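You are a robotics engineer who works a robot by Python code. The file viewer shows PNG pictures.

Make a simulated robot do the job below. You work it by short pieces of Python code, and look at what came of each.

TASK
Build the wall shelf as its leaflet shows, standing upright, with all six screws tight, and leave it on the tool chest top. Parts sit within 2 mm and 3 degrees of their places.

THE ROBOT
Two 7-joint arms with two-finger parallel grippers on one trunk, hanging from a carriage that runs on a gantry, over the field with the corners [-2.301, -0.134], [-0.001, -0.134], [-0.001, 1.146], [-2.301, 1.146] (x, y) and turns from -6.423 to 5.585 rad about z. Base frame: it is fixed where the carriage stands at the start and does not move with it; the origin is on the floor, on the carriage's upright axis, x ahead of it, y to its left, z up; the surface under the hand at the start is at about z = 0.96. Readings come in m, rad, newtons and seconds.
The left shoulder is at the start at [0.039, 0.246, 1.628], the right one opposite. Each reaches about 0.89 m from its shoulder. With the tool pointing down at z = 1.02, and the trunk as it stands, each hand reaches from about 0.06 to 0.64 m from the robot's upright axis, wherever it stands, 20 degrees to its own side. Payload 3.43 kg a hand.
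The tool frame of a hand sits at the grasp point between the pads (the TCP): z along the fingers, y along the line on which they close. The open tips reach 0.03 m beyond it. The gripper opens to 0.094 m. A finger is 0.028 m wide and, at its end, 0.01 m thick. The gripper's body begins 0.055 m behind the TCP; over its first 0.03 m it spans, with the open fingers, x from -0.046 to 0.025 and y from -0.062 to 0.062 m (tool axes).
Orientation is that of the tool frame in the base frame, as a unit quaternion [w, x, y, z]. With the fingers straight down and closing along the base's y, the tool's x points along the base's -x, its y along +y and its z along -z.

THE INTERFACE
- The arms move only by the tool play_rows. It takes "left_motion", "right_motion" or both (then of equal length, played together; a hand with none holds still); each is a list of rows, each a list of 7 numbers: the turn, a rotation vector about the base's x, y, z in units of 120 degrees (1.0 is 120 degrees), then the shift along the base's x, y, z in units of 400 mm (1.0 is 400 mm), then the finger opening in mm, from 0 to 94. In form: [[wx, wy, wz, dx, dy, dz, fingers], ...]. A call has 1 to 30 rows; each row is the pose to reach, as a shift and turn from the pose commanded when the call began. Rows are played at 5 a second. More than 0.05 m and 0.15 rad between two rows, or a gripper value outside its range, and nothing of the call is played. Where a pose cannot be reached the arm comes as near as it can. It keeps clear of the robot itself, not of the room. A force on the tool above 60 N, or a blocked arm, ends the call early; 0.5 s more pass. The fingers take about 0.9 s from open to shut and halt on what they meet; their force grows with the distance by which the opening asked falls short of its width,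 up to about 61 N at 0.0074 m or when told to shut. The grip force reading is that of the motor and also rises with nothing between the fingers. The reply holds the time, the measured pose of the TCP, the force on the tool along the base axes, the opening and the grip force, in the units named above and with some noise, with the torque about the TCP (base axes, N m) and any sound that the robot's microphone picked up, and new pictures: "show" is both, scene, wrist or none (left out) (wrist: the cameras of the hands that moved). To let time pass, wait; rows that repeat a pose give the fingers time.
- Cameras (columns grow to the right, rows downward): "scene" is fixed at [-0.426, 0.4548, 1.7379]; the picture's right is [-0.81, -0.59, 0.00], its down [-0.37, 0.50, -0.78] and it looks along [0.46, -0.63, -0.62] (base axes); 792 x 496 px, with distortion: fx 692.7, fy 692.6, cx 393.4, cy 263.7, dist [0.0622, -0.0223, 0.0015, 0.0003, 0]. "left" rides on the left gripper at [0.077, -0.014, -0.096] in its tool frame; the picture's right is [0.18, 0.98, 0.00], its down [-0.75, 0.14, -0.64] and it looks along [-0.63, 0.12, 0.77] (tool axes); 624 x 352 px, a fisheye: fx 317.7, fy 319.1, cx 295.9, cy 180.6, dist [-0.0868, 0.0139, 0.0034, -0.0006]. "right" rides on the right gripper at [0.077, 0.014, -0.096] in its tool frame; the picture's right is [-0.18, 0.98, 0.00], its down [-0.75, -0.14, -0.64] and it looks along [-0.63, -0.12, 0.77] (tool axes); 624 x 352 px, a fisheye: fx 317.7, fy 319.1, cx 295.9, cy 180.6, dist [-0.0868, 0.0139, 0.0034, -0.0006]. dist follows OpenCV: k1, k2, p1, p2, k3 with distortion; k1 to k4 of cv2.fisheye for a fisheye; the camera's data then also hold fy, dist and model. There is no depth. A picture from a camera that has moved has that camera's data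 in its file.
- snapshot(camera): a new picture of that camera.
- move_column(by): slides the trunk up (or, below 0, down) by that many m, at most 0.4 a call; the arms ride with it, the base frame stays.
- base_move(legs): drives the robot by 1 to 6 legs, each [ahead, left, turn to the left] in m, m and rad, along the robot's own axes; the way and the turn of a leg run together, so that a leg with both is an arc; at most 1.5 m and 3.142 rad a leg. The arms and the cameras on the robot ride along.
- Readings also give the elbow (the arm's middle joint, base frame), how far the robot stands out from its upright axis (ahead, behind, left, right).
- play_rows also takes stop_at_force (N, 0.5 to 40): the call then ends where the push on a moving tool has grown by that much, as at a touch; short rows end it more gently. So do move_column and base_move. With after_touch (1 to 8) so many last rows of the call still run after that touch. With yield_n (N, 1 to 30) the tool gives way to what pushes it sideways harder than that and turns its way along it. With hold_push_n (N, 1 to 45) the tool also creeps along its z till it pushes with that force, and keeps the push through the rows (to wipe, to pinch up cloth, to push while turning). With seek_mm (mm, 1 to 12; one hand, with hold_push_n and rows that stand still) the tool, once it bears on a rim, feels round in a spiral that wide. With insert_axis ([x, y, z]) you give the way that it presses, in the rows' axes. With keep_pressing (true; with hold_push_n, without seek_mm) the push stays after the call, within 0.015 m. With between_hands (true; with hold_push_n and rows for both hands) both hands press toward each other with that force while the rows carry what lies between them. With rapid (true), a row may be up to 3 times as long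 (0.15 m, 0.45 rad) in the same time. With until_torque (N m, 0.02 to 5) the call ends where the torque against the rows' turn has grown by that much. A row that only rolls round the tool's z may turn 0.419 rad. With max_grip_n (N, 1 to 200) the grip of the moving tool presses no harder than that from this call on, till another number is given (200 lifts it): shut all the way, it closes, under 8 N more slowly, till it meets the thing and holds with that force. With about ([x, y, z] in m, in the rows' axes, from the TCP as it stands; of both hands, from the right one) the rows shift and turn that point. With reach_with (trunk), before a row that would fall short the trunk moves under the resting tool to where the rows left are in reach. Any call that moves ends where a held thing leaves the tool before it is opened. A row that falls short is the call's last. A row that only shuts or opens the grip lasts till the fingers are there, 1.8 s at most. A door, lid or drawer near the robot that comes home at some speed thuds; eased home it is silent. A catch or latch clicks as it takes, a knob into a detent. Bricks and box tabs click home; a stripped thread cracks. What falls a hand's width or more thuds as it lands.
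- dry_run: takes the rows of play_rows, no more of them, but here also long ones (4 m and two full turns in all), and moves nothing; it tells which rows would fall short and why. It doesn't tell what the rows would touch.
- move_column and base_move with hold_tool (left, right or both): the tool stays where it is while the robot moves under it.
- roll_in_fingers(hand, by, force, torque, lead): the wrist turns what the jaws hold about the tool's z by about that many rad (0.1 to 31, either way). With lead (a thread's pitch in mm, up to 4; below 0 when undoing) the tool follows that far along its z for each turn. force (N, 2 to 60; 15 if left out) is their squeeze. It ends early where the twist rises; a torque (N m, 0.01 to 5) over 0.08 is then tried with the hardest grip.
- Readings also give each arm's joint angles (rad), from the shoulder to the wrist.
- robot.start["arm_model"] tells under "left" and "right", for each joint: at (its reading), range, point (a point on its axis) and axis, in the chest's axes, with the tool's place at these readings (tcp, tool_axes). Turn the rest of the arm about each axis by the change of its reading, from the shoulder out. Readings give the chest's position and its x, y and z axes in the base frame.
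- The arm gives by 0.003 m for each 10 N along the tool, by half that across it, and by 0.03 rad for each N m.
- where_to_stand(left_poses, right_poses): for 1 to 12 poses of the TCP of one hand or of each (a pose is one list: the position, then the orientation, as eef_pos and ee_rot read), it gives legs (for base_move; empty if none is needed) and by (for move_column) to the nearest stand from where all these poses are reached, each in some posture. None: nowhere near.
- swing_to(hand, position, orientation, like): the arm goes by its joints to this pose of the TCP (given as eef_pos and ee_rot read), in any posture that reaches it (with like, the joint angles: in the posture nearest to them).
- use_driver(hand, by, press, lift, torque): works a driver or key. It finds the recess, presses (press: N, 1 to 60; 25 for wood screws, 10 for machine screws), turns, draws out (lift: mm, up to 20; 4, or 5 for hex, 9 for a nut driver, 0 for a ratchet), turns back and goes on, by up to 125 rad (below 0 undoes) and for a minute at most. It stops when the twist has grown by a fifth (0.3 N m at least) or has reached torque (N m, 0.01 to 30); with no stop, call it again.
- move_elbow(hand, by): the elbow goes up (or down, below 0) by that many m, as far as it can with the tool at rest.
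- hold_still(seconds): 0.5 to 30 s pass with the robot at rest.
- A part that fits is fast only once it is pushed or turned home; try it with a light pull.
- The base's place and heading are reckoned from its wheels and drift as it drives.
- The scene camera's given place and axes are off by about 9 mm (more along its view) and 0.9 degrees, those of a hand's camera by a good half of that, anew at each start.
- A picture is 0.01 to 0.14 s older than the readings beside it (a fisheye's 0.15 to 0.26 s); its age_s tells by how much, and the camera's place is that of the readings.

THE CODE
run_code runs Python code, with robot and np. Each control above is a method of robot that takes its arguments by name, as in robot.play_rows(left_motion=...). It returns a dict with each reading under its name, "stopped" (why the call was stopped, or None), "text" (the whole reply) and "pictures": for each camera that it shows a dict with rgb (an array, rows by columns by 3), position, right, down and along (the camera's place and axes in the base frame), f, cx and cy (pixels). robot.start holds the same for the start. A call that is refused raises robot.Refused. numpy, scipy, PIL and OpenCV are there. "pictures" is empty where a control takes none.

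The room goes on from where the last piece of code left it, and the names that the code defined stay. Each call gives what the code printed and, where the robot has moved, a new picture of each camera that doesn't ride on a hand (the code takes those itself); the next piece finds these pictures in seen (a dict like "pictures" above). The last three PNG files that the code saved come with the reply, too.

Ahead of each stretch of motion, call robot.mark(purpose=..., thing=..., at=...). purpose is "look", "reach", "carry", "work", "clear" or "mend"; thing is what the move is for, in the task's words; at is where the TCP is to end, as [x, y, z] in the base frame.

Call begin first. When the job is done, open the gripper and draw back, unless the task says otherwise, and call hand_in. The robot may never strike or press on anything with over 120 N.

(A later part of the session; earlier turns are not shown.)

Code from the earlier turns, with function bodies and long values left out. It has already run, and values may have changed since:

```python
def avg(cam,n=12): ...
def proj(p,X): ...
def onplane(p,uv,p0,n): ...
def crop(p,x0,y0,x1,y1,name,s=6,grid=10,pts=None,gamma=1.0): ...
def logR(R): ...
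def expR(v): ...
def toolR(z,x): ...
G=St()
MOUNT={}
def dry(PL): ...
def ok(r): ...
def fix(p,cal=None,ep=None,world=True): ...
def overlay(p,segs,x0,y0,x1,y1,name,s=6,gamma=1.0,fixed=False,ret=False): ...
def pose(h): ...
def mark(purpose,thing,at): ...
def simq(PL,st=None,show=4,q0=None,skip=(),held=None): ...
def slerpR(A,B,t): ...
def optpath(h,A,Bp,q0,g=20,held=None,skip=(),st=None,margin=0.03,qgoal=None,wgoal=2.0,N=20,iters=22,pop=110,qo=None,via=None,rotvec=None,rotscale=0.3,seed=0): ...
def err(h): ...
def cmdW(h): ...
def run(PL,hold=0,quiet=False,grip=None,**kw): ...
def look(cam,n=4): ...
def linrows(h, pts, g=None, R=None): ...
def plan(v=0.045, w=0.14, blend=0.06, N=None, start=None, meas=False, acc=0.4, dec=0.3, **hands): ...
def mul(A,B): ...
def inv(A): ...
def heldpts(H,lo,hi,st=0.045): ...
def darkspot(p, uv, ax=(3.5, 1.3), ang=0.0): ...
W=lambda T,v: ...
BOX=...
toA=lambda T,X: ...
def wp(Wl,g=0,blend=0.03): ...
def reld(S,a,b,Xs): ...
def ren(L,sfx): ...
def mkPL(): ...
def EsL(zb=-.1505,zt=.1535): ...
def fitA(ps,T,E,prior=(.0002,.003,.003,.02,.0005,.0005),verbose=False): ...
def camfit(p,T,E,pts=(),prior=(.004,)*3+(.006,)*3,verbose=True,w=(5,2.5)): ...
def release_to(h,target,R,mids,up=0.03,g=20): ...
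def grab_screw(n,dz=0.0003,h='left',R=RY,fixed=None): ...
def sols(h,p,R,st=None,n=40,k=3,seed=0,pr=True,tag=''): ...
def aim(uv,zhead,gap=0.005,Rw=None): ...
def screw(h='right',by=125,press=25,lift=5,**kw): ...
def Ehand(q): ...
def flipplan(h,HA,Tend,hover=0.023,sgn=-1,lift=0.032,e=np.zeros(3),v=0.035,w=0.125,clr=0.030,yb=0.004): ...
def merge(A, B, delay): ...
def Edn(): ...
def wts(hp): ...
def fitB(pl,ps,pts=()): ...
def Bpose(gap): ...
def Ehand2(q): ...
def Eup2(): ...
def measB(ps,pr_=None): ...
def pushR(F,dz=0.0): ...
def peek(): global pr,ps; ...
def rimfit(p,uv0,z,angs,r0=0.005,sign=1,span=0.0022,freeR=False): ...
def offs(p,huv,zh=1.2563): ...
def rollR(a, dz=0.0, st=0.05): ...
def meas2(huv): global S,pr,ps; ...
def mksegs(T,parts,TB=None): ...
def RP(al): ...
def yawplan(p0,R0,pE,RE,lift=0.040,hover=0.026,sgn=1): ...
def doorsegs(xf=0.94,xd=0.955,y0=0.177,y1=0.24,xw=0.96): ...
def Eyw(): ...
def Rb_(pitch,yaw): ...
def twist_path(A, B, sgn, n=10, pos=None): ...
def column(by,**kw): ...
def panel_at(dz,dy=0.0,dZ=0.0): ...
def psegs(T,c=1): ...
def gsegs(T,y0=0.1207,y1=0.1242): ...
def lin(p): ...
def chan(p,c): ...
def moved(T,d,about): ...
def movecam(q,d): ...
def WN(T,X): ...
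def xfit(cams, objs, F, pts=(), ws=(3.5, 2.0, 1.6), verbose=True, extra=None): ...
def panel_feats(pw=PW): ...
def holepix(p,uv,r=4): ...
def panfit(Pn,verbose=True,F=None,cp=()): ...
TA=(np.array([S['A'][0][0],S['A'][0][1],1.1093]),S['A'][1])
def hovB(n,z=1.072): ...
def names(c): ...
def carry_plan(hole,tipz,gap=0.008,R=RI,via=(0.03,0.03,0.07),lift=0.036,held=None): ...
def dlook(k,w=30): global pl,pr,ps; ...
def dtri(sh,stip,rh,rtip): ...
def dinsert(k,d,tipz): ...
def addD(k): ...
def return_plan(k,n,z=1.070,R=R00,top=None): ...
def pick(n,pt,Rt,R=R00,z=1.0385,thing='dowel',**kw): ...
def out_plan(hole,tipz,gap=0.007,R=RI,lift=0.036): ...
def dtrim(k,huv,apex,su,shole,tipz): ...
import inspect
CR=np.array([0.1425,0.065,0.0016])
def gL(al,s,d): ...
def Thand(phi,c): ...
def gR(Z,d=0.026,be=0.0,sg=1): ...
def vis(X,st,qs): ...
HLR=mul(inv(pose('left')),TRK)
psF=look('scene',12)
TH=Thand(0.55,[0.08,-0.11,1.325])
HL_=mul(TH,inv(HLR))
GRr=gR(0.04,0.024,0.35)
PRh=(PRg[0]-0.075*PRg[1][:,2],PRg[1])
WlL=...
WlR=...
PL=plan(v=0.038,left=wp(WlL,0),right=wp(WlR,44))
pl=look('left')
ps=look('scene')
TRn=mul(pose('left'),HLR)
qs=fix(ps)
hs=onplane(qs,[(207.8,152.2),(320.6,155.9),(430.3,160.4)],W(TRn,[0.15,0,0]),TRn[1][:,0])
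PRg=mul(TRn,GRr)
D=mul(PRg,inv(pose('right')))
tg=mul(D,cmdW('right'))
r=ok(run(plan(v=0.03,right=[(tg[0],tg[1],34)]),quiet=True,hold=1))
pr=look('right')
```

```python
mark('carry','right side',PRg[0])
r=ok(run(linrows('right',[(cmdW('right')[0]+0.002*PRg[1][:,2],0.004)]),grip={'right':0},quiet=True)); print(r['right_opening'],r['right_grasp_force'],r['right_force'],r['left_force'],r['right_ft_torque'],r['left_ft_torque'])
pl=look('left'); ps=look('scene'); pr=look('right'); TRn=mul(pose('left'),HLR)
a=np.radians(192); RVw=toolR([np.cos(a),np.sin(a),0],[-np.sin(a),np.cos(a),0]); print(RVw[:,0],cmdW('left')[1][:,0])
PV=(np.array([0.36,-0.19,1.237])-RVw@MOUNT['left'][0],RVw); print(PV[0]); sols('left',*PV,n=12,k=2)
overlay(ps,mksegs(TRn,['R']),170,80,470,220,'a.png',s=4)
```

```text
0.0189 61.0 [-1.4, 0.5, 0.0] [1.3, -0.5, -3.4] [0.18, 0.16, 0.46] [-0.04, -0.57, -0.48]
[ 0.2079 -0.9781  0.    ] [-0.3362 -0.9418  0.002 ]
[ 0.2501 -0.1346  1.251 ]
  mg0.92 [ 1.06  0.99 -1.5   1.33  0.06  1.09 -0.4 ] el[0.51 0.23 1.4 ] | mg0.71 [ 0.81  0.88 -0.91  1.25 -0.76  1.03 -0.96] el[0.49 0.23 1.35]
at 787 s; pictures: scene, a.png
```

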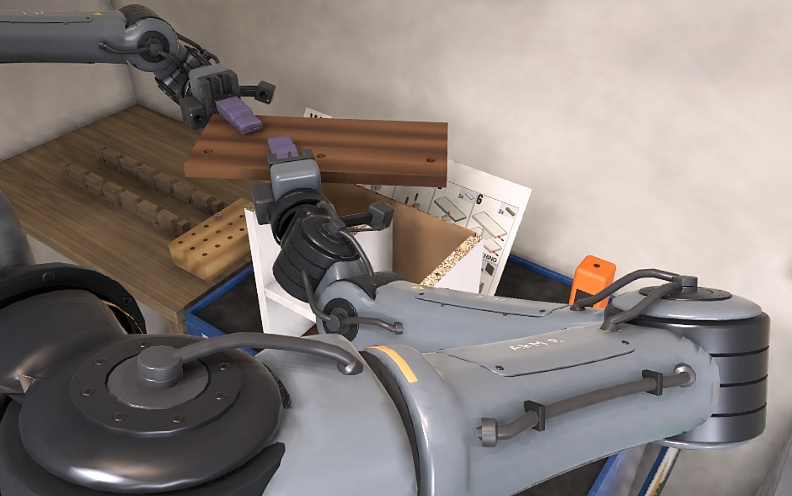

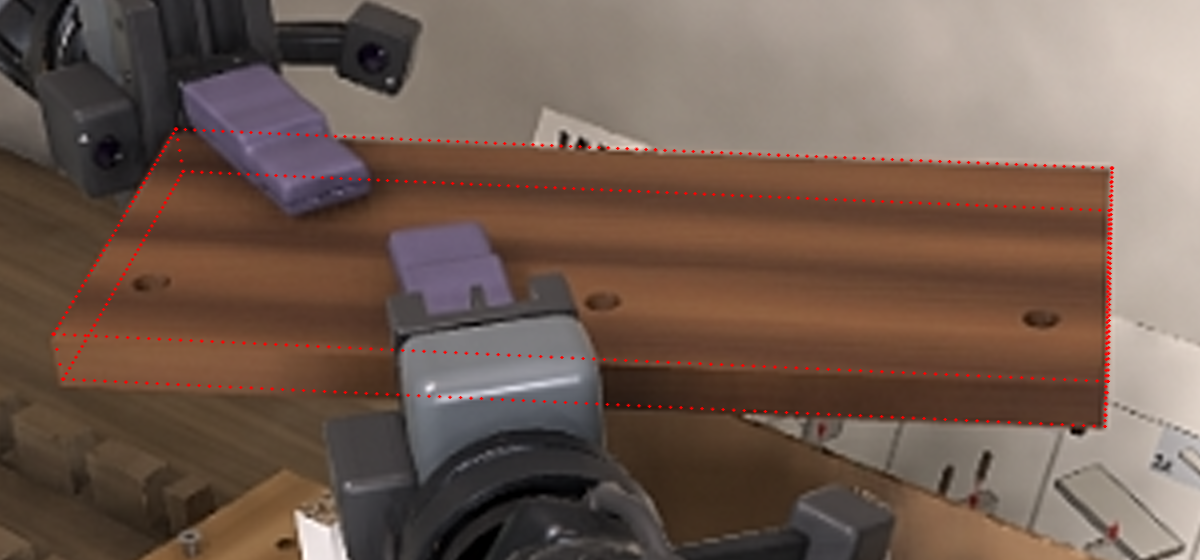

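```python
HRR=mul(inv(pose('right')),TRn); G.held['right']=heldpts(HRR,*BOX['R'],0.03); G.held['left']=None
def Rtarget(gap,T=None): T=T or TA; return mul((T[0]+[0,0,gap],T[1]),inv(HRR))
pL,RL=cmdW('left'); e=err('right'); tgR=Rtarget(0.017); tgR=(tgR[0]-e[:3]/1000*[1,1,0],expR(-e[3:]/1000)@tgR[1])
PLl=plan(start={'left':(pL,RL,60.)},v=0.035,left=[(pL-0.08*RL[:,2],RL,94,0.03),(PV[0]+[0.025,0,0.02],slerpR(RL,RVw,0.75),94,0.03),(PV[0],RVw,94)])
PLl={'left':((pL,RL,0.),[(pL,RL,60.)]+PLl['left'][1])}
PLr=plan(v=0.025,w=0.09,right=[(tgR[0]+[0.008,0,0.03],slerpR(cmdW('right')[1],tgR[1],0.93),0,0.025),(tgR[0],tgR[1],0,None,0.015)])
PL=merge(PLl,PLr,5); print(len(PL['left'][1])); simq(PL,show=2); dry(PL)
```

```text
14
left
  1 [ 0.203 -0.091  1.325] e0.000 mg0.46 [ 1.43  0.79 -1.69  1.19 -0.72  1.55 -0.96] el[0.47 0.15 1.46] w_T 0.038 oth0.09 cg0.174 
  3 [ 0.258 -0.111  1.323] e0.000 mg0.27 [ 1.5   0.75 -1.87  1.   -0.63  1.74 -0.96] el[0.46 0.15 1.47] w_T 0.071 oth0.15 cg0.166 
  5 [ 0.272 -0.127  1.291] e0.000 mg0.51 [ 1.29  0.84 -1.55  1.02 -0.76  1.5  -1.02] el[0.48 0.17 1.43] w_T 0.083 oth0.16 cg0.174 
  7 [ 0.264 -0.135  1.262] e0.000 mg0.67 [ 0.96  0.89 -1.09  1.16 -0.79  1.17 -1.  ] el[0.49 0.21 1.38] w_T 0.074 oth0.16 cg0.184 
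  9 [ 0.25  -0.135  1.251] e0.000 mg0.73 [ 0.81  0.89 -0.92  1.25 -0.74  1.03 -0.94] el[0.49 0.23 1.35] w_T 0.060 oth0.16 cg0.188 
  11 [ 0.25  -0.135  1.251] e0.000 mg0.73 [ 0.81  0.89 -0.92  1.25 -0.74  1.03 -0.94] el[0.49 0.23 1.35] w_T 0.060 oth0.17 cg0.188 
  13 [ 0.25  -0.135  1.251] e0.000 mg0.73 [ 0.81  0.89 -0.92  1.25 -0.74  1.03 -0.94] el[0.49 0.23 1.35] w_T 0.060 oth0.17 cg0.188 
right
  1 [ 0.09  -0.055  1.325] e0.000 mg0.45 [ 1.29  0.57 -1.93  2.06  0.65 -0.54 -0.52] el[-0.4   0.08  1.41] w_M 0.018 oth0.08 cg0.159 | held hand 0.020
  3 [ 0.09  -0.055  1.325] e0.000 mg0.45 [ 1.29  0.57 -1.93  2.06  0.65 -0.54 -0.52] el[-0.4   0.08  1.41] w_M 0.018 oth0.14 cg0.159 | held hand 0.035
  5 [ 0.087 -0.056  1.323] e0.000 mg0.45 [ 1.27  0.56 -1.93  2.06  0.69 -0.58 -0.56] el[-0.4   0.08  1.4 ] w_M 0.015 oth0.16 cg0.157 | held hand 0.021
  7 [ 0.078 -0.058  1.314] e0.000 mg0.45 [ 1.18  0.49 -1.92  2.06  0.92 -0.72 -0.78] el[-0.38  0.08  1.37] w_M 0.006 oth0.16 cg0.152 | held hand 0.016
  9 [ 0.068 -0.06   1.306] e0.000 mg0.25 [ 1.08  0.4  -1.91  2.03  1.21 -0.82 -1.06] el[-0.35  0.09  1.34] w_M 0.010 oth0.15 cg0.152 | held hand 0.025
  11 [ 0.058 -0.062  1.29 ] e0.000 mg0.01 [ 0.99  0.3  -1.89  1.96  1.45 -0.83 -1.28] el[-0.32  0.1   1.31] w_M 0.015 oth0.16 cg0.149 | held d_B 0.029
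  13 [ 0.052 -0.062  1.269] e0.000 mg0.00 [ 0.92  0.3  -1.88  1.91  1.47 -0.79 -1.29] el[-0.32  0.11  1.29] w_M 0.007 oth0.17 cg0.151 | held w_P 0.009
14 rows; dry: every row is in reach
at 787 s; pictures: scene
```

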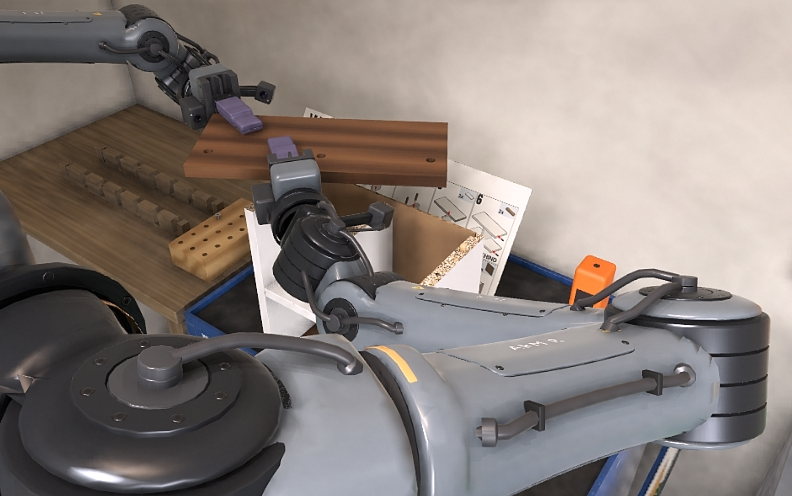

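```python
z_=cmdW('right')[0][2]
PLr=plan(v=0.025,w=0.09,right=[(np.r_[tgR[0][:2]+[0.002,0.001],z_],slerpR(cmdW('right')[1],tgR[1],0.97),0,0.025),(tgR[0],tgR[1],0,None,0.018)])
PL=merge(PLl,PLr,5); print(len(PL['left'][1])); qs_=simq({'right':PL['right']},show=2)
mark('carry','right side',tgR[0]); r=ok(run(PL,hold=2))
pl=look('left',8); ps=look('scene',8); pr=look('right',8); TRn=mul(pose('right'),HRR)
overlay(ps,mksegs(TRn,['R']),220,130,520,330,'a.png',s=4)
overlay(pr,mksegs(TRn,['R'])+mksegs(TA,['T','M','B']),0,0,624,352,'b.png',s=2)
overlay(pl,mksegs(TRn,['R'])+mksegs(TA,['T','M','B']),0,0,624,352,'c.png',s=2)
```

```text
15
right
  1 [ 0.09  -0.055  1.325] e0.000 mg0.45 [ 1.29  0.57 -1.93  2.06  0.65 -0.54 -0.52] el[-0.4   0.08  1.41] w_M 0.018 oth0.07 cg0.159 | held hand 0.008
  3 [ 0.09  -0.055  1.325] e0.000 mg0.45 [ 1.29  0.57 -1.93  2.06  0.65 -0.54 -0.52] el[-0.4   0.08  1.41] w_M 0.018 oth0.07 cg0.159 | held hand 0.008
  5 [ 0.087 -0.056  1.325] e0.000 mg0.45 [ 1.27  0.56 -1.93  2.07  0.69 -0.58 -0.56] el[-0.4   0.08  1.4 ] w_M 0.017 oth0.07 cg0.157 | held hand 0.008
  7 [ 0.075 -0.058  1.325] e0.000 mg0.43 [ 1.2   0.5  -1.92  2.09  0.91 -0.75 -0.78] el[-0.38  0.08  1.38] w_M 0.016 oth0.08 cg0.151 | held hand 0.008
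  9 [ 0.064 -0.059  1.325] e0.000 mg0.24 [ 1.11  0.4  -1.89  2.07  1.23 -0.86 -1.09] el[-0.35  0.08  1.35] w_M 0.020 oth0.09 cg0.150 | held hand 0.005
  11 [ 0.054 -0.061  1.311] e0.001 mg0.00 [ 0.98  0.31 -1.83  2.01  1.47 -0.85 -1.37] el[-0.32  0.1   1.31] w_M 0.017 oth0.10 cg0.149 | held hand 0.005
  13 [ 0.052 -0.062  1.277] e0.000 mg0.00 [ 0.92  0.3  -1.86  1.93  1.46 -0.79 -1.31] el[-0.32  0.11  1.29] w_M 0.010 oth0.10 cg0.151 | held w_P 0.017
  14 [ 0.052 -0.062  1.269] e0.000 mg0.01 [ 0.91  0.3  -1.87  1.91  1.46 -0.78 -1.3 ] el[-0.32  0.11  1.29] w_M 0.006 oth0.10 cg0.151 | held w_P 0.009
t 791.7 stopped: None
  > left_mean force: [0.07, -0.13, 0.11]
  > right_mean force: [0.07, -0.05, 0.2]
  > left joints allow a turn about the tool's z of: [3.491, -4.363]
  > right joints allow a turn about the tool's z of: [4.887, -1.745]
  > stops so far: 1
  left p [0.2492, -0.1363, 1.2511] F [-0.3, -0.3, -0.5] T [0.01, -0.01, 0.0] open 0.0943 gf 0.1 q [0.841, 0.902, -0.993, 1.264, -0.637, 1.051, -0.88] el [0.4935, 0.2327, 1.3605]
  right p [0.0553, -0.065, 1.2695] F [-0.1, -0.1, 1.4] T [0.17, -0.15, -0.01] open 0.0189 gf 61.2 q [0.73, 0.326, -1.649, 1.929, 1.278, -0.668, -1.349] el [-0.3281, 0.1466, 1.2491]
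  pose left [ 0.2488 -0.1362  1.2506] err [-1.3 -1.5 -0.4 -1.5  1.9 -1.2]
  pose right [ 0.0555 -0.0635  1.2689] err [ 3.7 -1.6 -0.  -4.  -2.1  8.8]
at 792 s; pictures: scene, a.png, b.png, c.png
```

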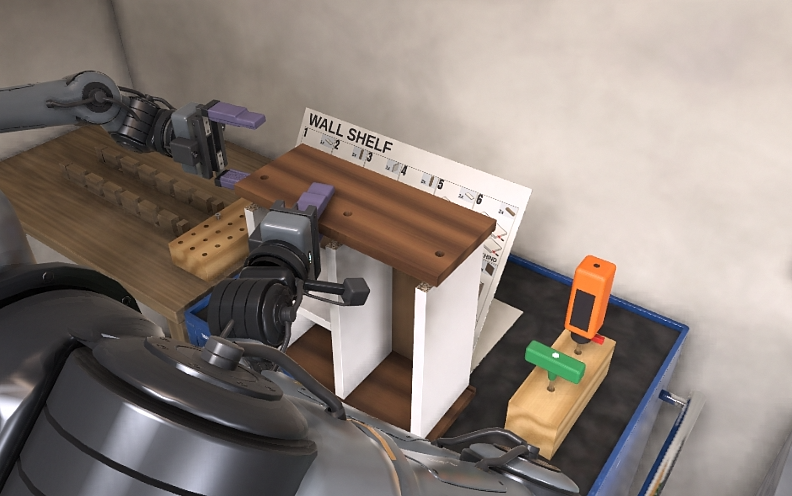

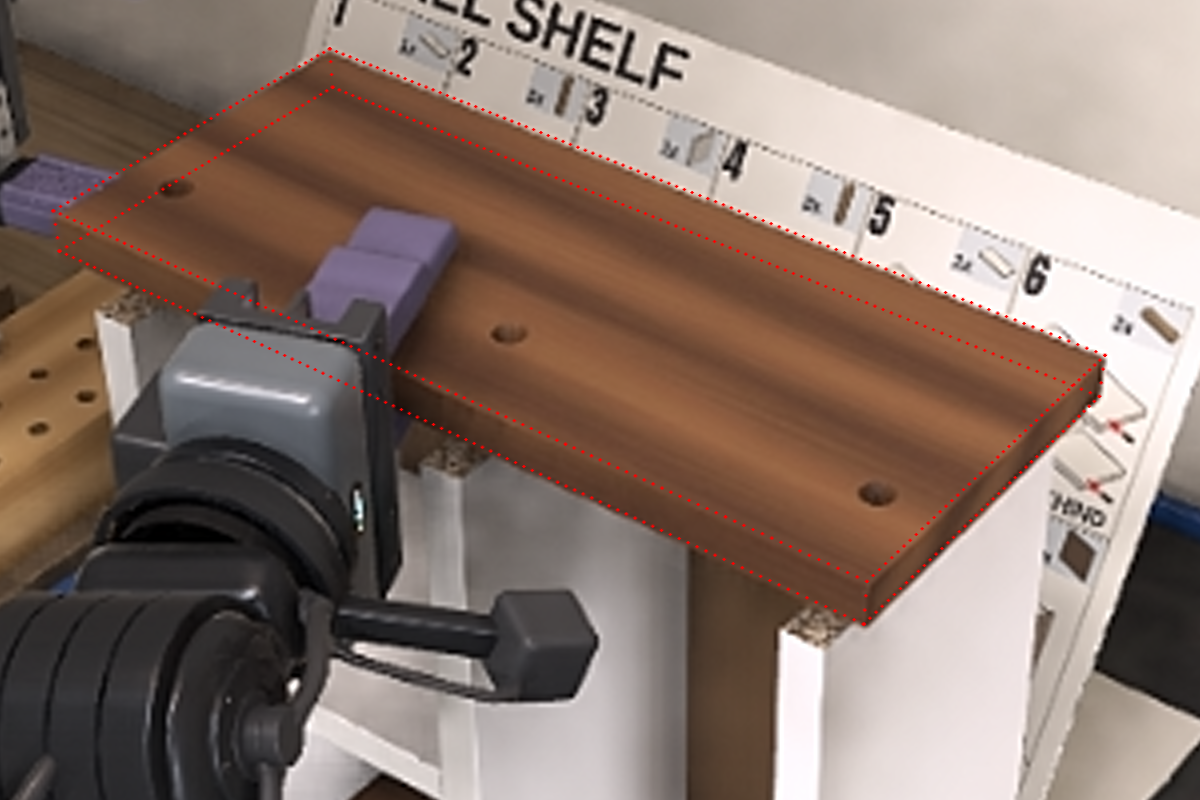

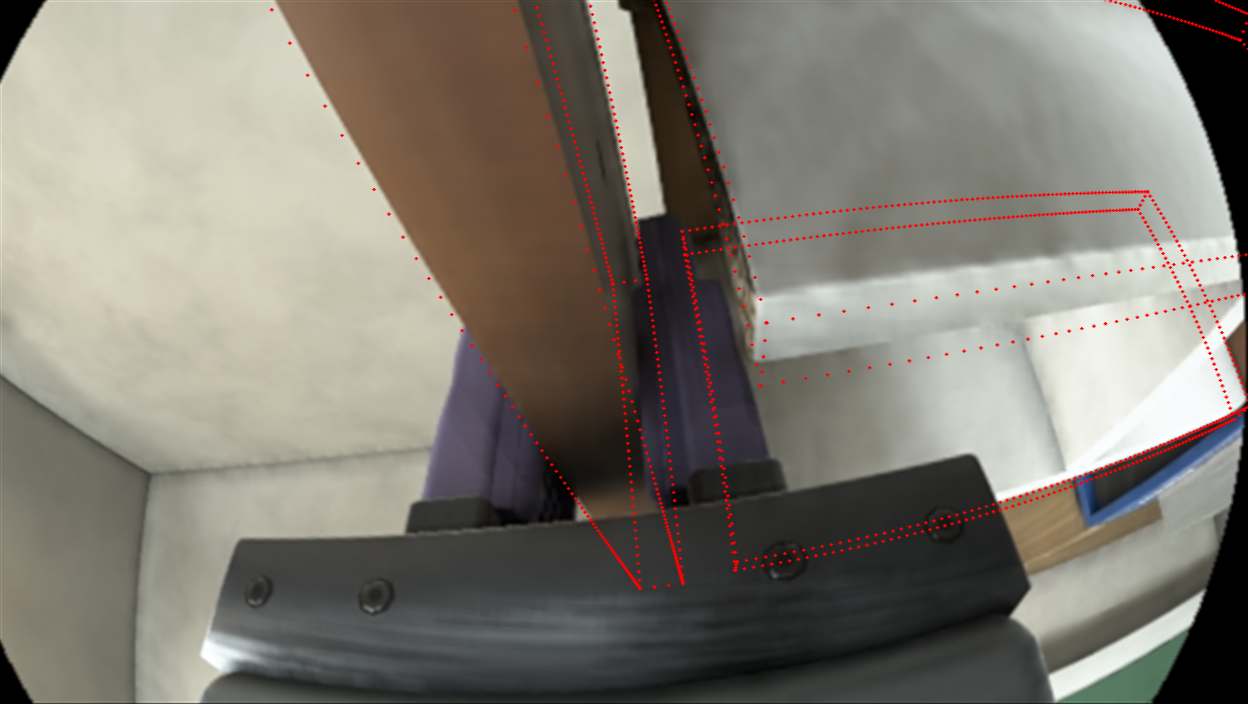

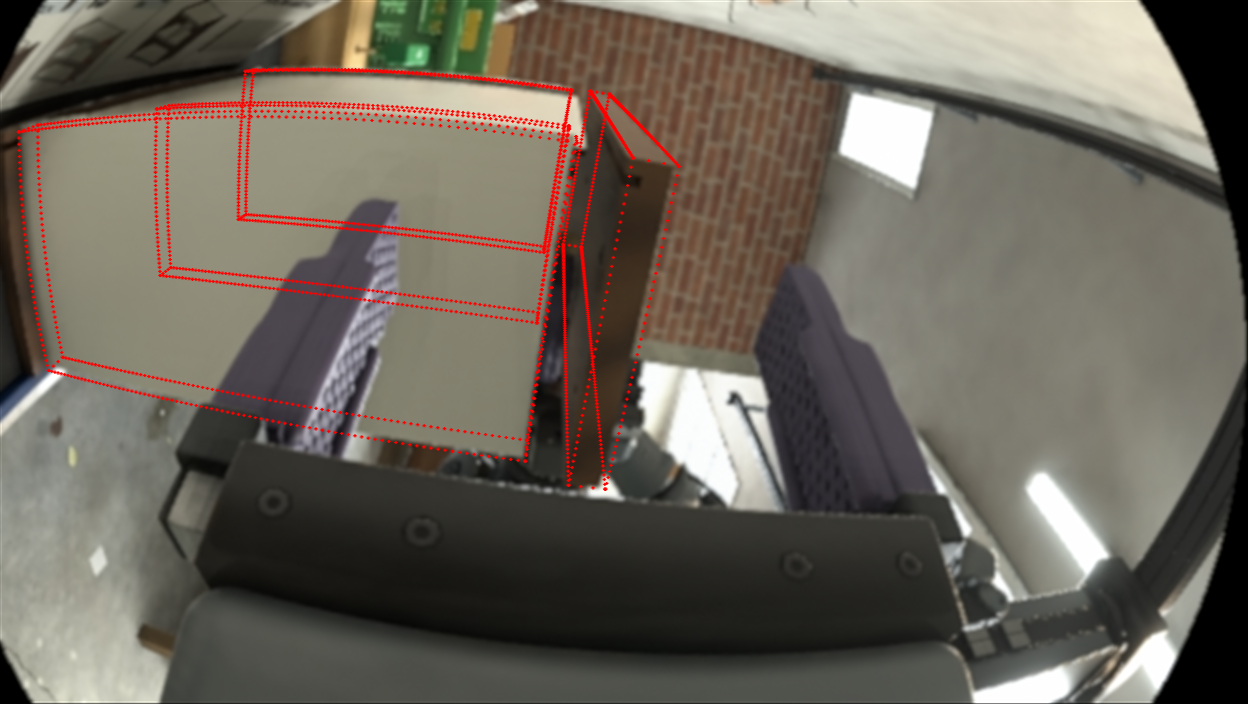

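```python
print(G.r['text'])
for l in G.log:
    if 'right_opening' in l and 0.012<l['right_opening']<0.0215 and l['right_grasp_force']>30: print(l['time_s'],l['right_force'],l.get('right_mean force'),l['right_ft_torque'],l['right_eef_pos'])
```

```text
time_s: 791.7
left_eef_pos: [0.2492, -0.1363, 1.2511]
left_ee_rot: [0.551, 0.55, -0.444, -0.444]
left_force: [-0.3, -0.3, -0.5]
left_mean force: [0.07, -0.13, 0.11]
left_ft_torque: [0.01, -0.01, 0.0]
left_opening: 0.0943
left_grasp_force: 0.1
left_joint angles: [0.841, 0.902, -0.993, 1.264, -0.637, 1.051, -0.88]
left_elbow: [0.4935, 0.2327, 1.3605]
right_eef_pos: [0.0553, -0.065, 1.2695]
right_ee_rot: [-0.131, 0.124, -0.695, 0.696]
right_force: [-0.1, -0.1, 1.4]
right_mean force: [0.07, -0.05, 0.2]
right_ft_torque: [0.17, -0.15, -0.01]
right_opening: 0.0189
right_grasp_force: 61.2
right_joint angles: [0.73, 0.326, -1.649, 1.929, 1.278, -0.668, -1.349]
right_elbow: [-0.3281, 0.1466, 1.2491]
left joints allow a turn about the tool's z of: [3.491, -4.363]
right joints allow a turn about the tool's z of: [4.887, -1.745]
trunk travel left (down, up): [-0.653, 0.128]
robot x, y, heading: [-0.0179, 0.4284, -1.514]
stands out: [0.662, 0.094, 0.574, 0.384]
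chest position: [-0.0162, 0.4261, 1.4994]
chest axes: [[0.0582, -0.9983, -0.0001], [0.9983, 0.0582, -0.0001], [0.0001, -0.0001, 1.0]]
stops so far: 1
655.4 [1.3, -1.0, -0.5] None [-0.04, 0.01, -0.1] [0.0843, -0.1123, 1.2077]
661.9 [-0.5, 0.1, -15.2] None [0.03, 0.18, -0.01] [0.0159, -0.1047, 1.2361]
664.0 [-1.5, 2.2, -2.2] [-2.03, 2.57, -1.13] [-0.34, -0.04, -0.07] [0.0145, -0.1022, 1.2069]
786.8 [-1.4, 0.5, 0.0] None [0.18, 0.16, 0.46] [0.0917, -0.0582, 1.324]
791.7 [-0.1, -0.1, 1.4] [0.07, -0.05, 0.2] [0.17, -0.15, -0.01] [0.0553, -0.065, 1.2695]
at 792 s; pictures: none, as the robot has not moved
```

```python
crop(pl,255,30,355,140,'a.png',s=10,grid=10,gamma=0.6); crop(pl,245,130,345,255,'b.png',s=9,grid=10,gamma=0.6); crop(pr,250,0,420,200,'c.png',s=5.5,grid=10,gamma=0.7)
```

```text
at 792 s; pictures: a.png, b.png, c.png
```

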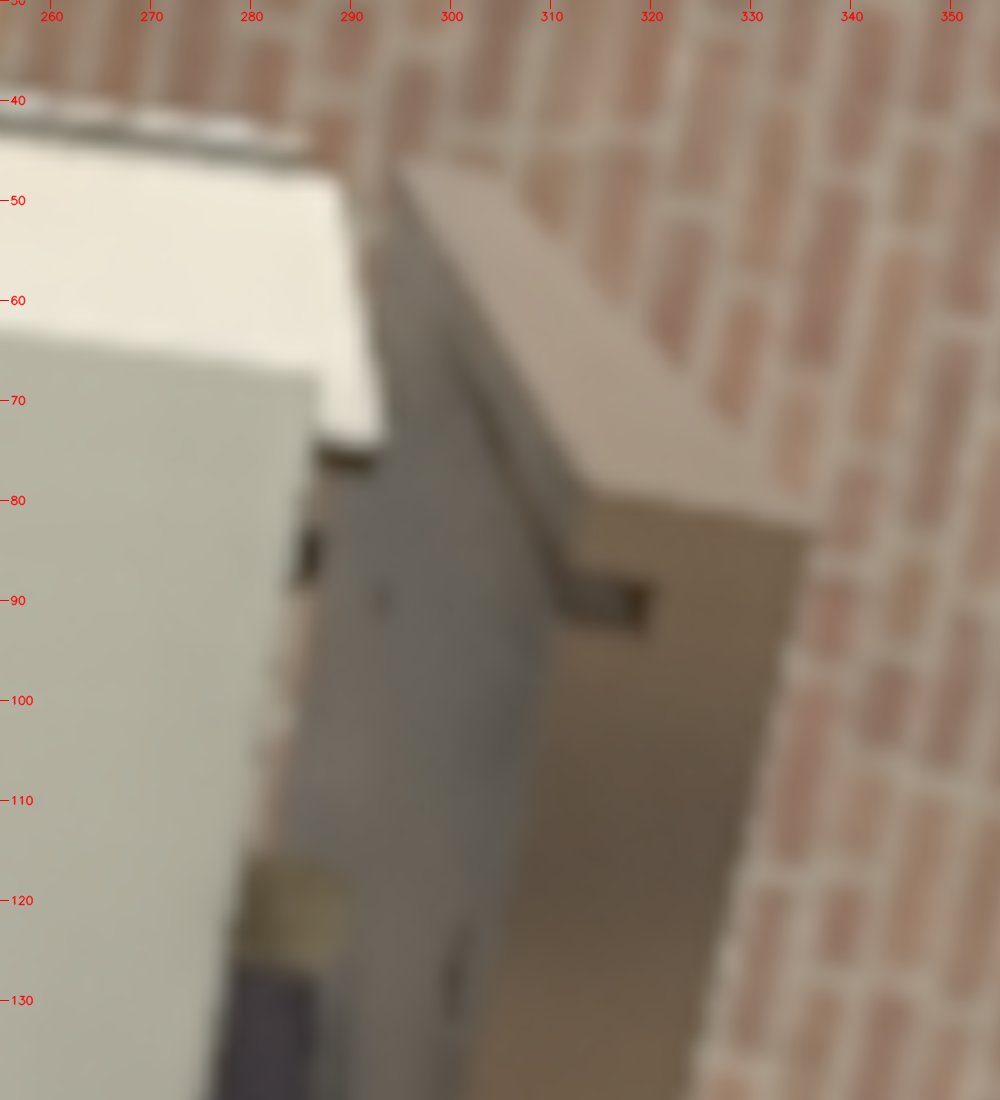

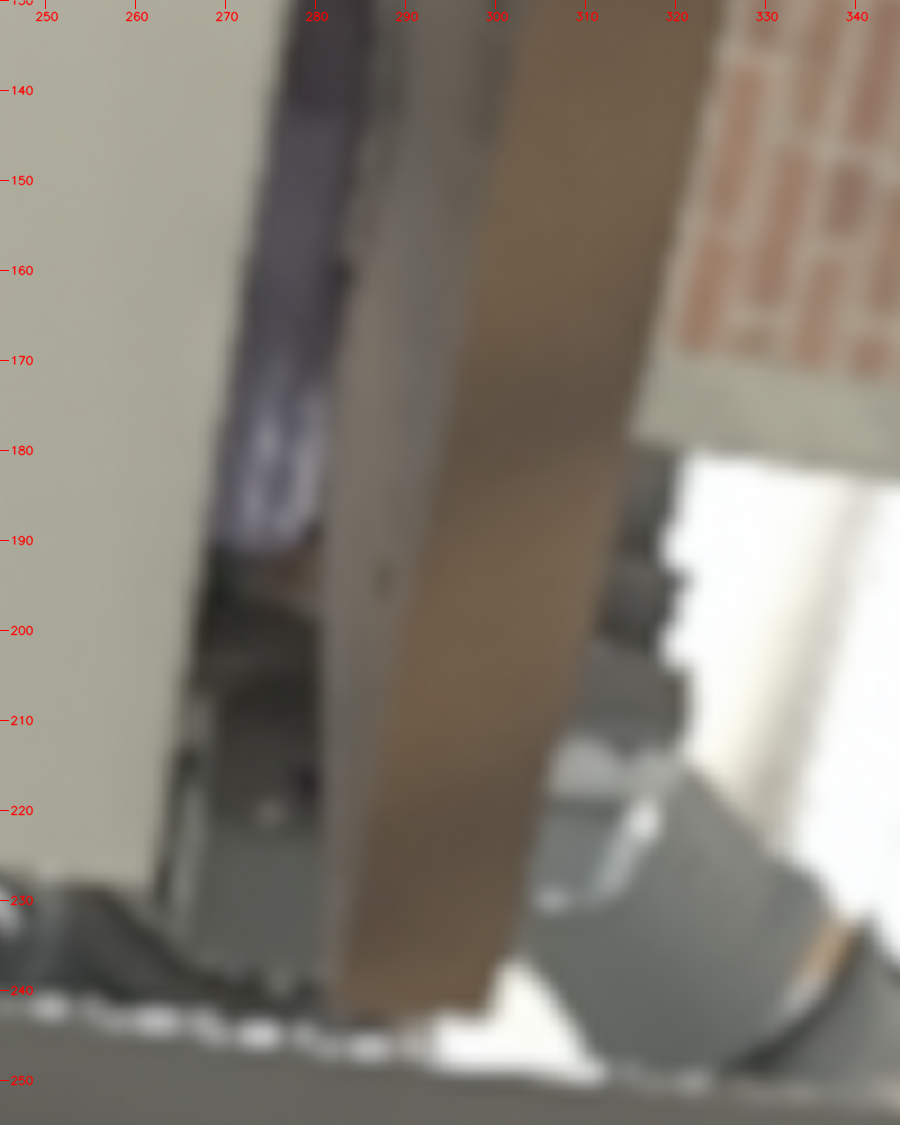

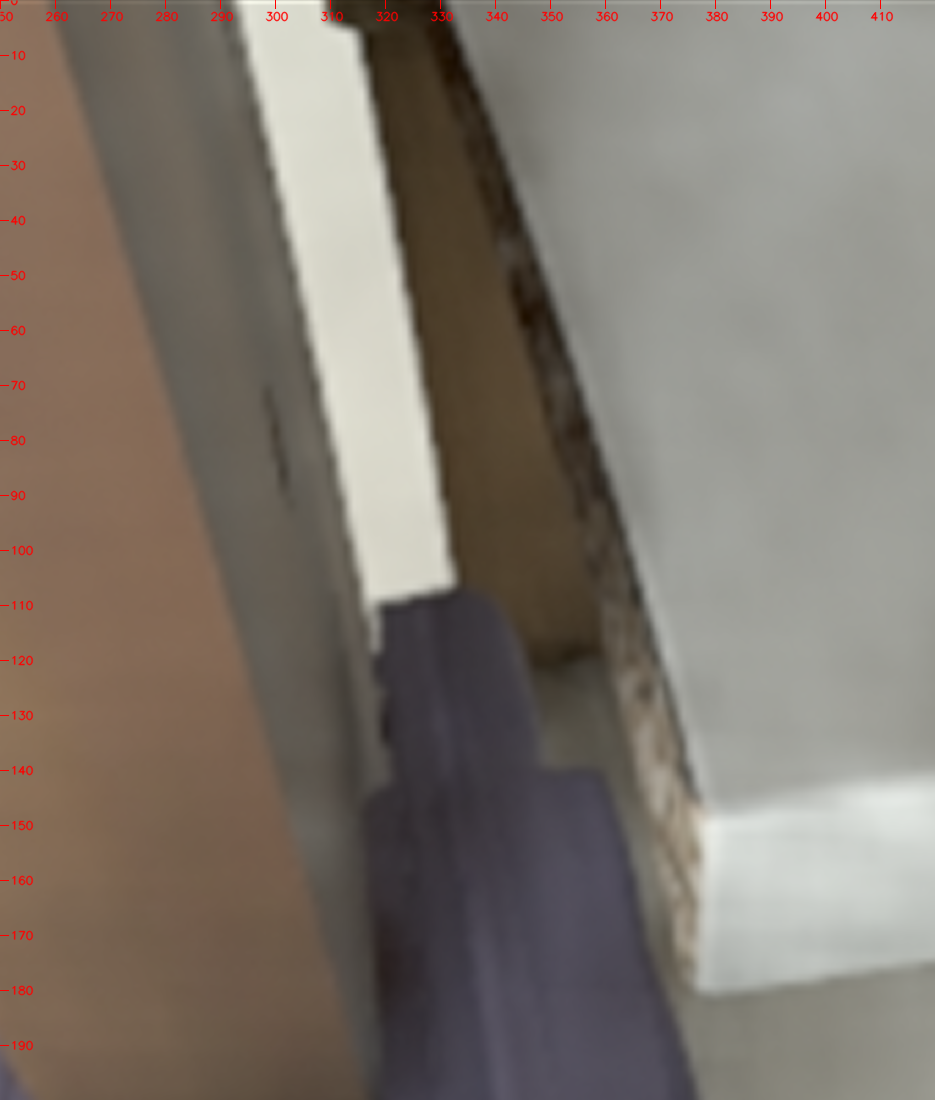

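```python
Ff=[('f','A',[-.12,0,.1415],[.125,0,.1415],'e','g',.15),('f','A',[-.125,0,.0075],[-.02,0,.0075],'e','g',.15),('f','A',[-.12,.117,-.0075],[.125,.117,-.0075],'e','g',.25),
('f','A',[-.135,.01,-.0075],[-.135,.11,-.0075],'e','g',.15),('f','A',[-.135,.01,.1265],[-.135,.09,.1265],'e','g',.15),('f','A',[.135,.005,-.0075],[.135,.11,-.0075],'e','b',.25),('f','A',[.135,.005,.1265],[.135,.115,.1265],'e','b',.25),
('f','B',[-.125,0,-.1225],[.125,0,-.1225],'e','g',.15),('f','B',[-.135,.01,-.1375],[-.135,.12,-.1375],'e','g',.15),('f','B',[.135,.005,-.1375],[.135,.12,-.1375],'e','b',.25),('f','B',[-.13,.13,-.1375],[-.06,.13,-.1375],'e','g',.2)]
Fs=[('s','R',[.15,.13,-.14],[.15,.13,.14],'e','g',.15),('s','R',[.15,.085,.153],[.15,.125,.153],'e','g',.2),('s','R',[.135,0,-.11],[.135,0,-.02],'e','b',.2),('s','R',[.135,.01,-.1498],[.135,.12,-.1498],'e','b',.15),('s','R',[.138,.13,-.1498],[.148,.13,-.1498],'e','g',.3)]
Fl=[('l','A',[.135,.005,.1415],[.135,.125,.1415],'e','g',.15),('l','A',[.05,.13,.1415],[.13,.13,.1415],'e','g',.15),('l','A',[-.1,.13,.1415],[.04,.13,.1415],'e','g',.25),('l','A',[.095,0,.1415],[.13,0,.1415],'e','g',.15),('l','A',[-.12,0,.1415],[-.02,0,.1415],'e','g',.25),
('l','B',[.03,.13,-.1375],[.13,.13,-.1375],'e','g',.4),
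('l','R',[.15,.005,.153],[.15,.125,.153],'e','b',.15),('l','R',[.135,.005,.153],[.135,.11,.153],'e','rb',.2),('l','R',[.137,.13,.153],[.148,.13,.153],'e','g',.15),('l','R',[.135,.13,-.13],[.135,.13,.14],'e','g',.15),('l','R',[.143,0,.153],[.149,0,.153],'e','g',.25)]
Fr=[('r','R',[.15,0,-.012],[.15,0,.015],'e','b',.2),('r','R',[.135,0,-.012],[.135,0,.015],'e','rb',.25),('r','R',[.135,.13,.03],[.135,.13,.11],'e','g',.2),
('r','A',[.135,.003,-.0075],[.135,.05,-.0075],'e','g',.25),('r','A',[.09,0,-.0075],[.13,0,-.0075],'e','g',.25),('r','A',[.09,0,.0075],[.13,0,.0075],'e','g',.25),('r','A',[.02,0,.1415],[-.08,0,.1415],'e','g',.4)]
def holepts(q,T,cn,L,X,ax):
    out=[]
    for y,Z,sg in L:
        uv=proj(q,W(T,[X,y,Z]))[0]; out.append((cn,'R',[X,y,Z],uv,sg))
    return out
def fitR(ps,pl,pr,TR0,pts,use='slr',ws=(6,3,2),TA0=None,TB0=None,verbose=True):
    cams={'f':(fix(psF),np.full(6,1e-5)),'s':(fix(ps),np.full(6,1e-5)),'l':(fix(pl) if 'q' not in pl else pl['q'],np.r_[[.004]*3,[.008]*3]),'r':(fix(pr) if 'q' not in pr else pr['q'],np.r_[[.005]*3,[.012]*3])}
    objs={'A':(TA0 or TA,np.r_[.002,.002,.001,.002,.002,.006],(0,.06,0)),'B':(TB0 or TA,np.r_[.002,.002,.001,.006,.006,.01],(0,.06,-.13)),'R':(TR0,np.r_[[.004]*3,[.015]*3],CR)}
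    F=Ff+[f for f in Fs+Fl+Fr if f[0] in use]
    ex=lambda S: np.concatenate([(W(S['B'],X)-W(S['A'],X))/s for X,s in (([-.135,.0345,-.13],.0003),([-.135,.09,-.13],.0003),([.135,.09,-.13],np.array([.002,.0007,.0003])))])
    return xfit(cams,objs,F,[p for p in pts if p[0] in use],ws=ws,extra=ex,verbose=verbose)
# rough start for the right camera
qr=fix(pr); Tr_,qr2=camfit(pr,TA,[],pts=[([.135,0,-.0075],(378.3,149.5)),([.135,0,.0075],(376.8,181.3))],verbose=False) if False else (None,None)
crop(ps,250,168,280,188,'a.png',s=20,grid=5); crop(ps,335,205,360,222,'b.png',s=20,grid=5); crop(ps,427,245,452,262,'c.png',s=20,grid=5)
```

```text
at 792 s; pictures: a.png, b.png, c.png
```

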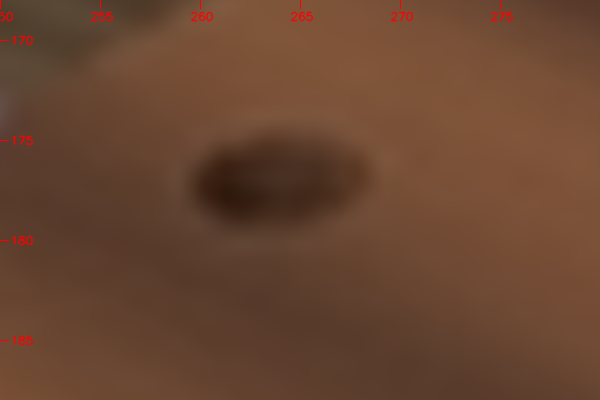

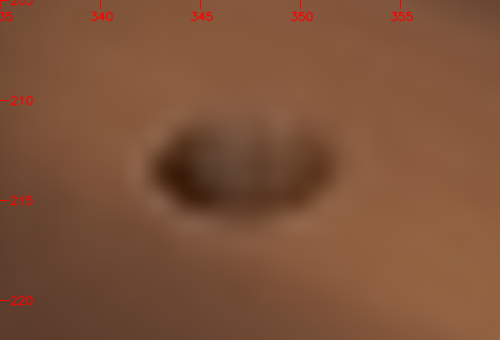

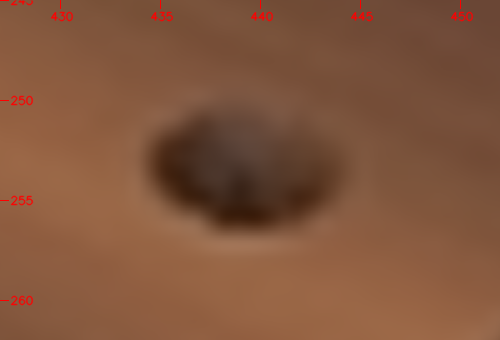

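```python
ptsR=[('s','R',[.15,.0345,.134],(264.0,177.0),.3),('s','R',[.15,.0345,0],(347.2,213.3),.3),('s','R',[.15,.0345,-.13],(439.3,253.3),.3),
('l','R',[.135,.09,.134],(300.3,127.2),.4),('l','R',[.135,.09,0],(293.2,89.8),.5),('l','R',[.135,.0345,.134],(287.6,194.3),.5),('r','R',[.135,.0345,0],(300.3,80),1.5),
('r','A',[.135,0,-.0075],(378.3,149.3),.7),('r','A',[.135,0,.0075],(376.8,181.2),.7),('r','R',[.15,0,0.0],tuple(proj(fix(pr),W(TRn,[.15,0,0]))[0]),30)]
cams0={'r':(fix(pr),np.r_[[.005]*3,[.012]*3]),'l':(fix(pl),np.r_[[.004]*3,[.008]*3]),'s':(fix(ps),np.full(6,1e-5))}
S0=xfit(cams0,{'A':(TA,np.full(6,1e-5),(0,0,0)),'R':(TRn,np.r_[[.004]*3,[.015]*3],CR)},[],ptsR+[('l','A',[.135,.13,.1415],(287,67.5),.7),('l','A',[.135,0,.1415],(262.5,229.5),.7),('l','R',[.135,.13,.153],(313.5,78.8),.7),('l','R',[.15,.13,.153],(336.5,82.7),.7)],ws=(3,))
S=fitR(ps,dict(pl,q=S0['l']),dict(pr,q=S0['r']),S0['R'],ptsR,ws=(5,3,2))
DW=[[.135,.09,.134],[.135,.09,0],[.135,.09,-.13]]
reld(S,'R','A',DW); reld(S,'R','B',DW[2:]); reld(S,'B','A',[DW[2],[.135,.0345,-.13]])
overlay(S['l'],mksegs(S['R'],['R'])+mksegs(S['A'],['T','P']),245,30,345,255,'a.png',s=5,gamma=.6,fixed=True)
overlay(S['r'],mksegs(S['R'],['R'])+mksegs(S['A'],['T','M','P']),120,0,624,260,'b.png',s=2.5,gamma=.7,fixed=True)
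overlay(S['s'],mksegs(S['R'],['R'])+mksegs(S['A'],['T','M'])+mksegs(S['B'],['B']),220,130,520,330,'c.png',s=4,fixed=True)
```

```text
r [-0.5  3.1 -0.5 -1.6 -2.6  5.6] | l [-0.5  3.8  0.9  0.9  0.7 10.2] | s [ 0.  0. -0.  0.  0.  0.] | A [-0. -0.  0.  0. -0. -0.] | R [-2.   1.5 -0.2  1.5  2.5  3.5] | 

pts [array([-0.2,  0.3]), array([-0.3, -0. ]), array([0.1, 0. ]), array([0.1, 0.2]), array([ 0. , -0.4]), array([ 0.5, -0.7]), array([-0.1,  0.4]), array([ 0.2, -0.2]), array([-0.2,  0.2]), array([ -3.1, -10.3]), array([-0. ,  1.2]), array([-1.4,  0.6]), array([-0.2, -0.4]), array([-0.1, -0. ])]
f [ 0.  0. -0.  0. -0.  0.] | s [-0. -0.  0. -0.  0. -0.] | l [  2.4   2.4   3.   -5.1 -10.1  10.8] | r [ 2.3 -1.8 -0.4 -1.7  1.8 -1.1] | A [ 0.  -1.1  0.2 -3.4 -1.6  0.3] | B [ 0.3 -0.6  0.2 -6.8  0.4  3.5] | R [  0.7  -0.3  -0.2 -11.8  -3.2   4.1] | 
fA:24 0.21±0.21; fA:17 -0.10±0.13; fA:24 -0.20±0.15; fA:18 -0.07±0.04; fA:15 0.13±0.06; fA:21 -0.13±0.42; fA:22 -0.07±0.15; fB:24 -0.12±0.17; fB:22 0.05±0.11; fB:24 0.24±0.36; fB:11 -0.03±0.17; sR:24 0.04±0.19; sR:5 -0.01±0.11; sR:18 0.18±0.41; sR:23 0.03±0.20; sR:4 0.12±0.10; lA:24 0.04±0.28; lA:24 -0.07±0.12; lA:17 0.73±0.81; lA:14 0.11±0.42; lA:18 -0.64±0.41; lB:21 -0.98±0.11; lR:19 -0.13±0.39; lR:19 0.26±0.52; lR:5 -0.09±0.09; lR:10 0.26±0.08; lR:3 0.19±0.05; rR:19 -0.13±0.74; rR:19 0.09±0.36; rR:24 0.04±0.10; rA:24 0.09±0.11; rA:24 -0.07±0.57; rA:13 0.05±0.41; rA:24 0.08±0.09;
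pts [array([-0.7,  0.4]), array([-0.5,  0.1]), array([0. , 0.2]), array([0.2, 0. ]), array([0.8, 0.4]), array([ 0.1, -0.8]), array([-0.4, -0.3]), array([-0.4, -1.6]), array([-0.9,  0.2]), array([-3.8, -8.3])]
rel (mm, part axes)
 [[17.07 -2.61  0.17]
 [16.06 -1.42  0.18]
 [15.07 -0.26  0.18]] sd [[0.11, 0.11, 0.16], [0.14, 0.19, 0.16], [0.23, 0.32, 0.16]] rot [ 8.9  7.6 -4. ]
rel (mm, part axes)
 [[14.82  0.76 -0.5 ]] sd [[0.31, 0.58, 0.26]] rot [ 5.7  9.6 -0.7]
rel (mm, part axes)
 [[ 0.25 -0.97  0.65]
 [ 0.06 -0.97  0.48]] sd [[0.18, 0.48, 0.24], [0.16, 0.48, 0.26]] rot [ 3.1 -2.  -3.4]
at 792 s; pictures: a.png, b.png, c.png
```

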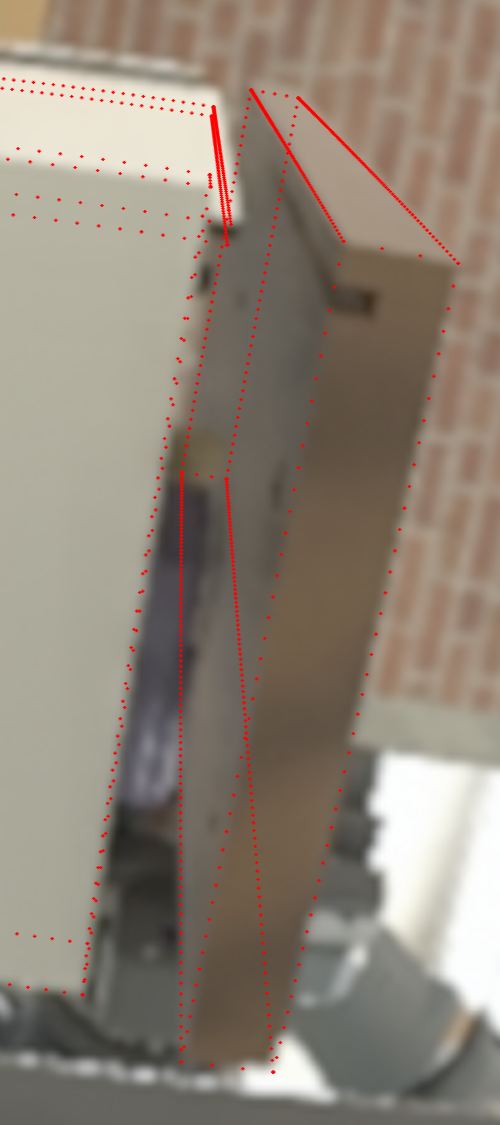

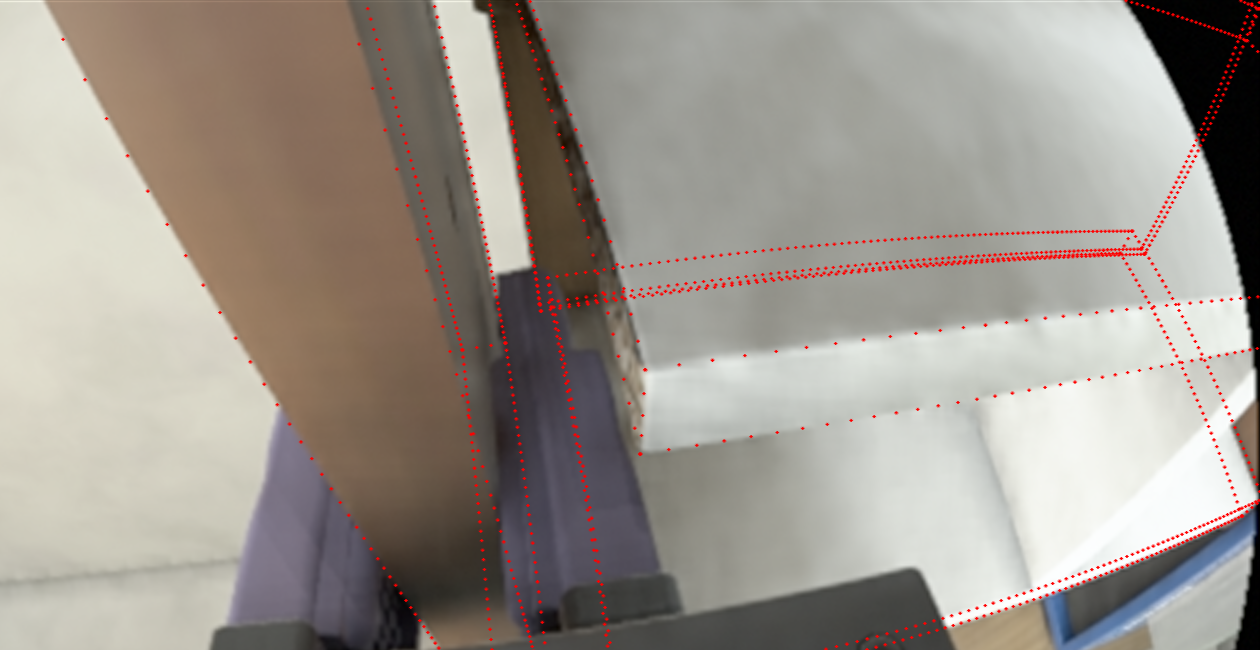

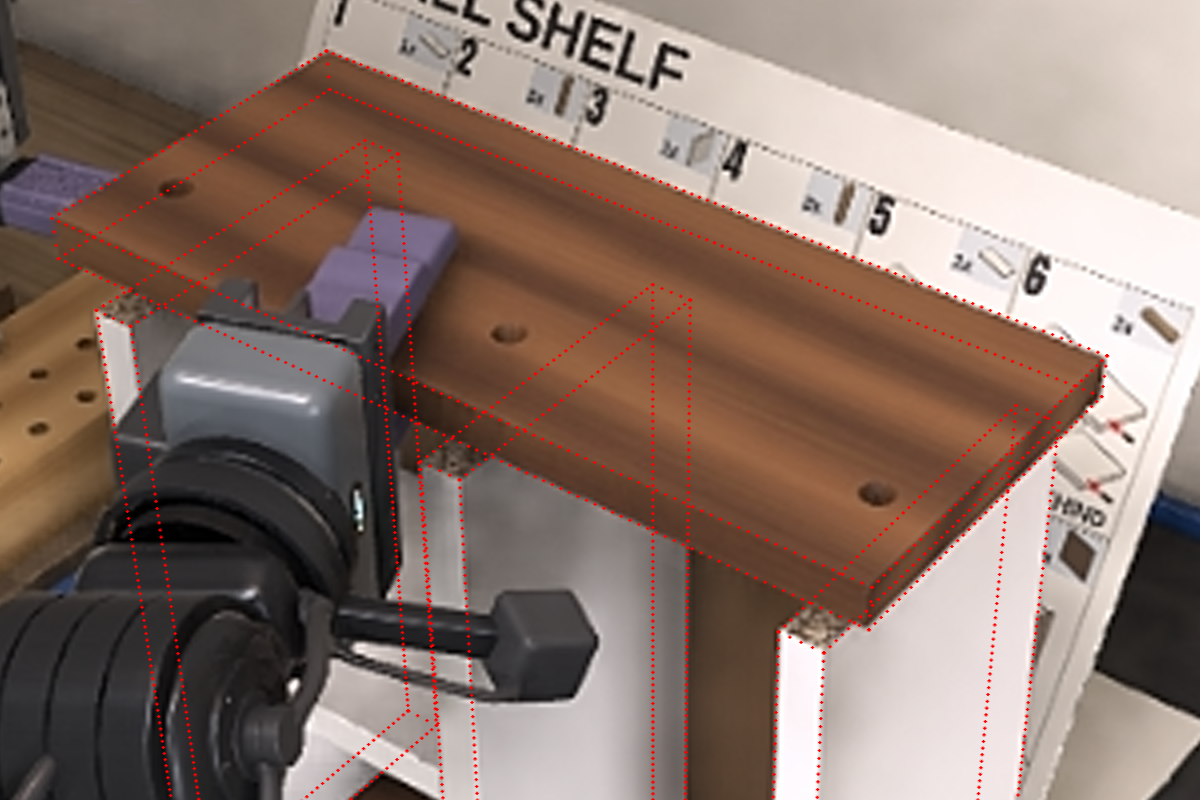

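```python
def enh(p,x0,y0,x1,y1,name,s=14,lo=None,hi=None,pts=None,grid=5):
    a=p['rgb']; sub=a[int(y0):int(y1),int(x0):int(x1)]; lo=np.percentile(sub,1) if lo is None else lo; hi=np.percentile(sub,80) if hi is None else hi
    crop({'rgb':(a-lo)/(hi-lo)*255},x0,y0,x1,y1,name,s=s,grid=grid,pts=pts)
pl=dict(pl,rgb=(pl['rgb']*8+avg('left',24)['rgb']*24)/32)
P_=[[.139,.09,.134],[.143,.09,.134],[.141,.09,0],[.141,.09,-.13]]
print(proj(S['l'],WN(S['A'],P_)))
enh(pl,270,70,325,140,'a.png',s=15,lo=0,hi=70,pts=np.vstack([proj(S['l'],WN(S['A'],P_)),proj(S['l'],WN(S['R'],[[.135,.09,.134],[.135,.09,0],[.135,.09,-.13]]))]))
enh(pl,225,25,315,85,'b.png',s=12,lo=0,hi=240,pts=proj(S['l'],WN(S['A'],[[.1,.13,-.1225],[.1,.1239,-.1225],[.135,.13,-.1225],[.1,.13,.1415],[.1,.13,.1265]])))
```

```text
[[283.1834 121.0029]
 [288.6943 121.8378]
 [285.3547  87.6277]
 [285.1202  72.4605]]
at 792 s; pictures: a.png, b.png
```

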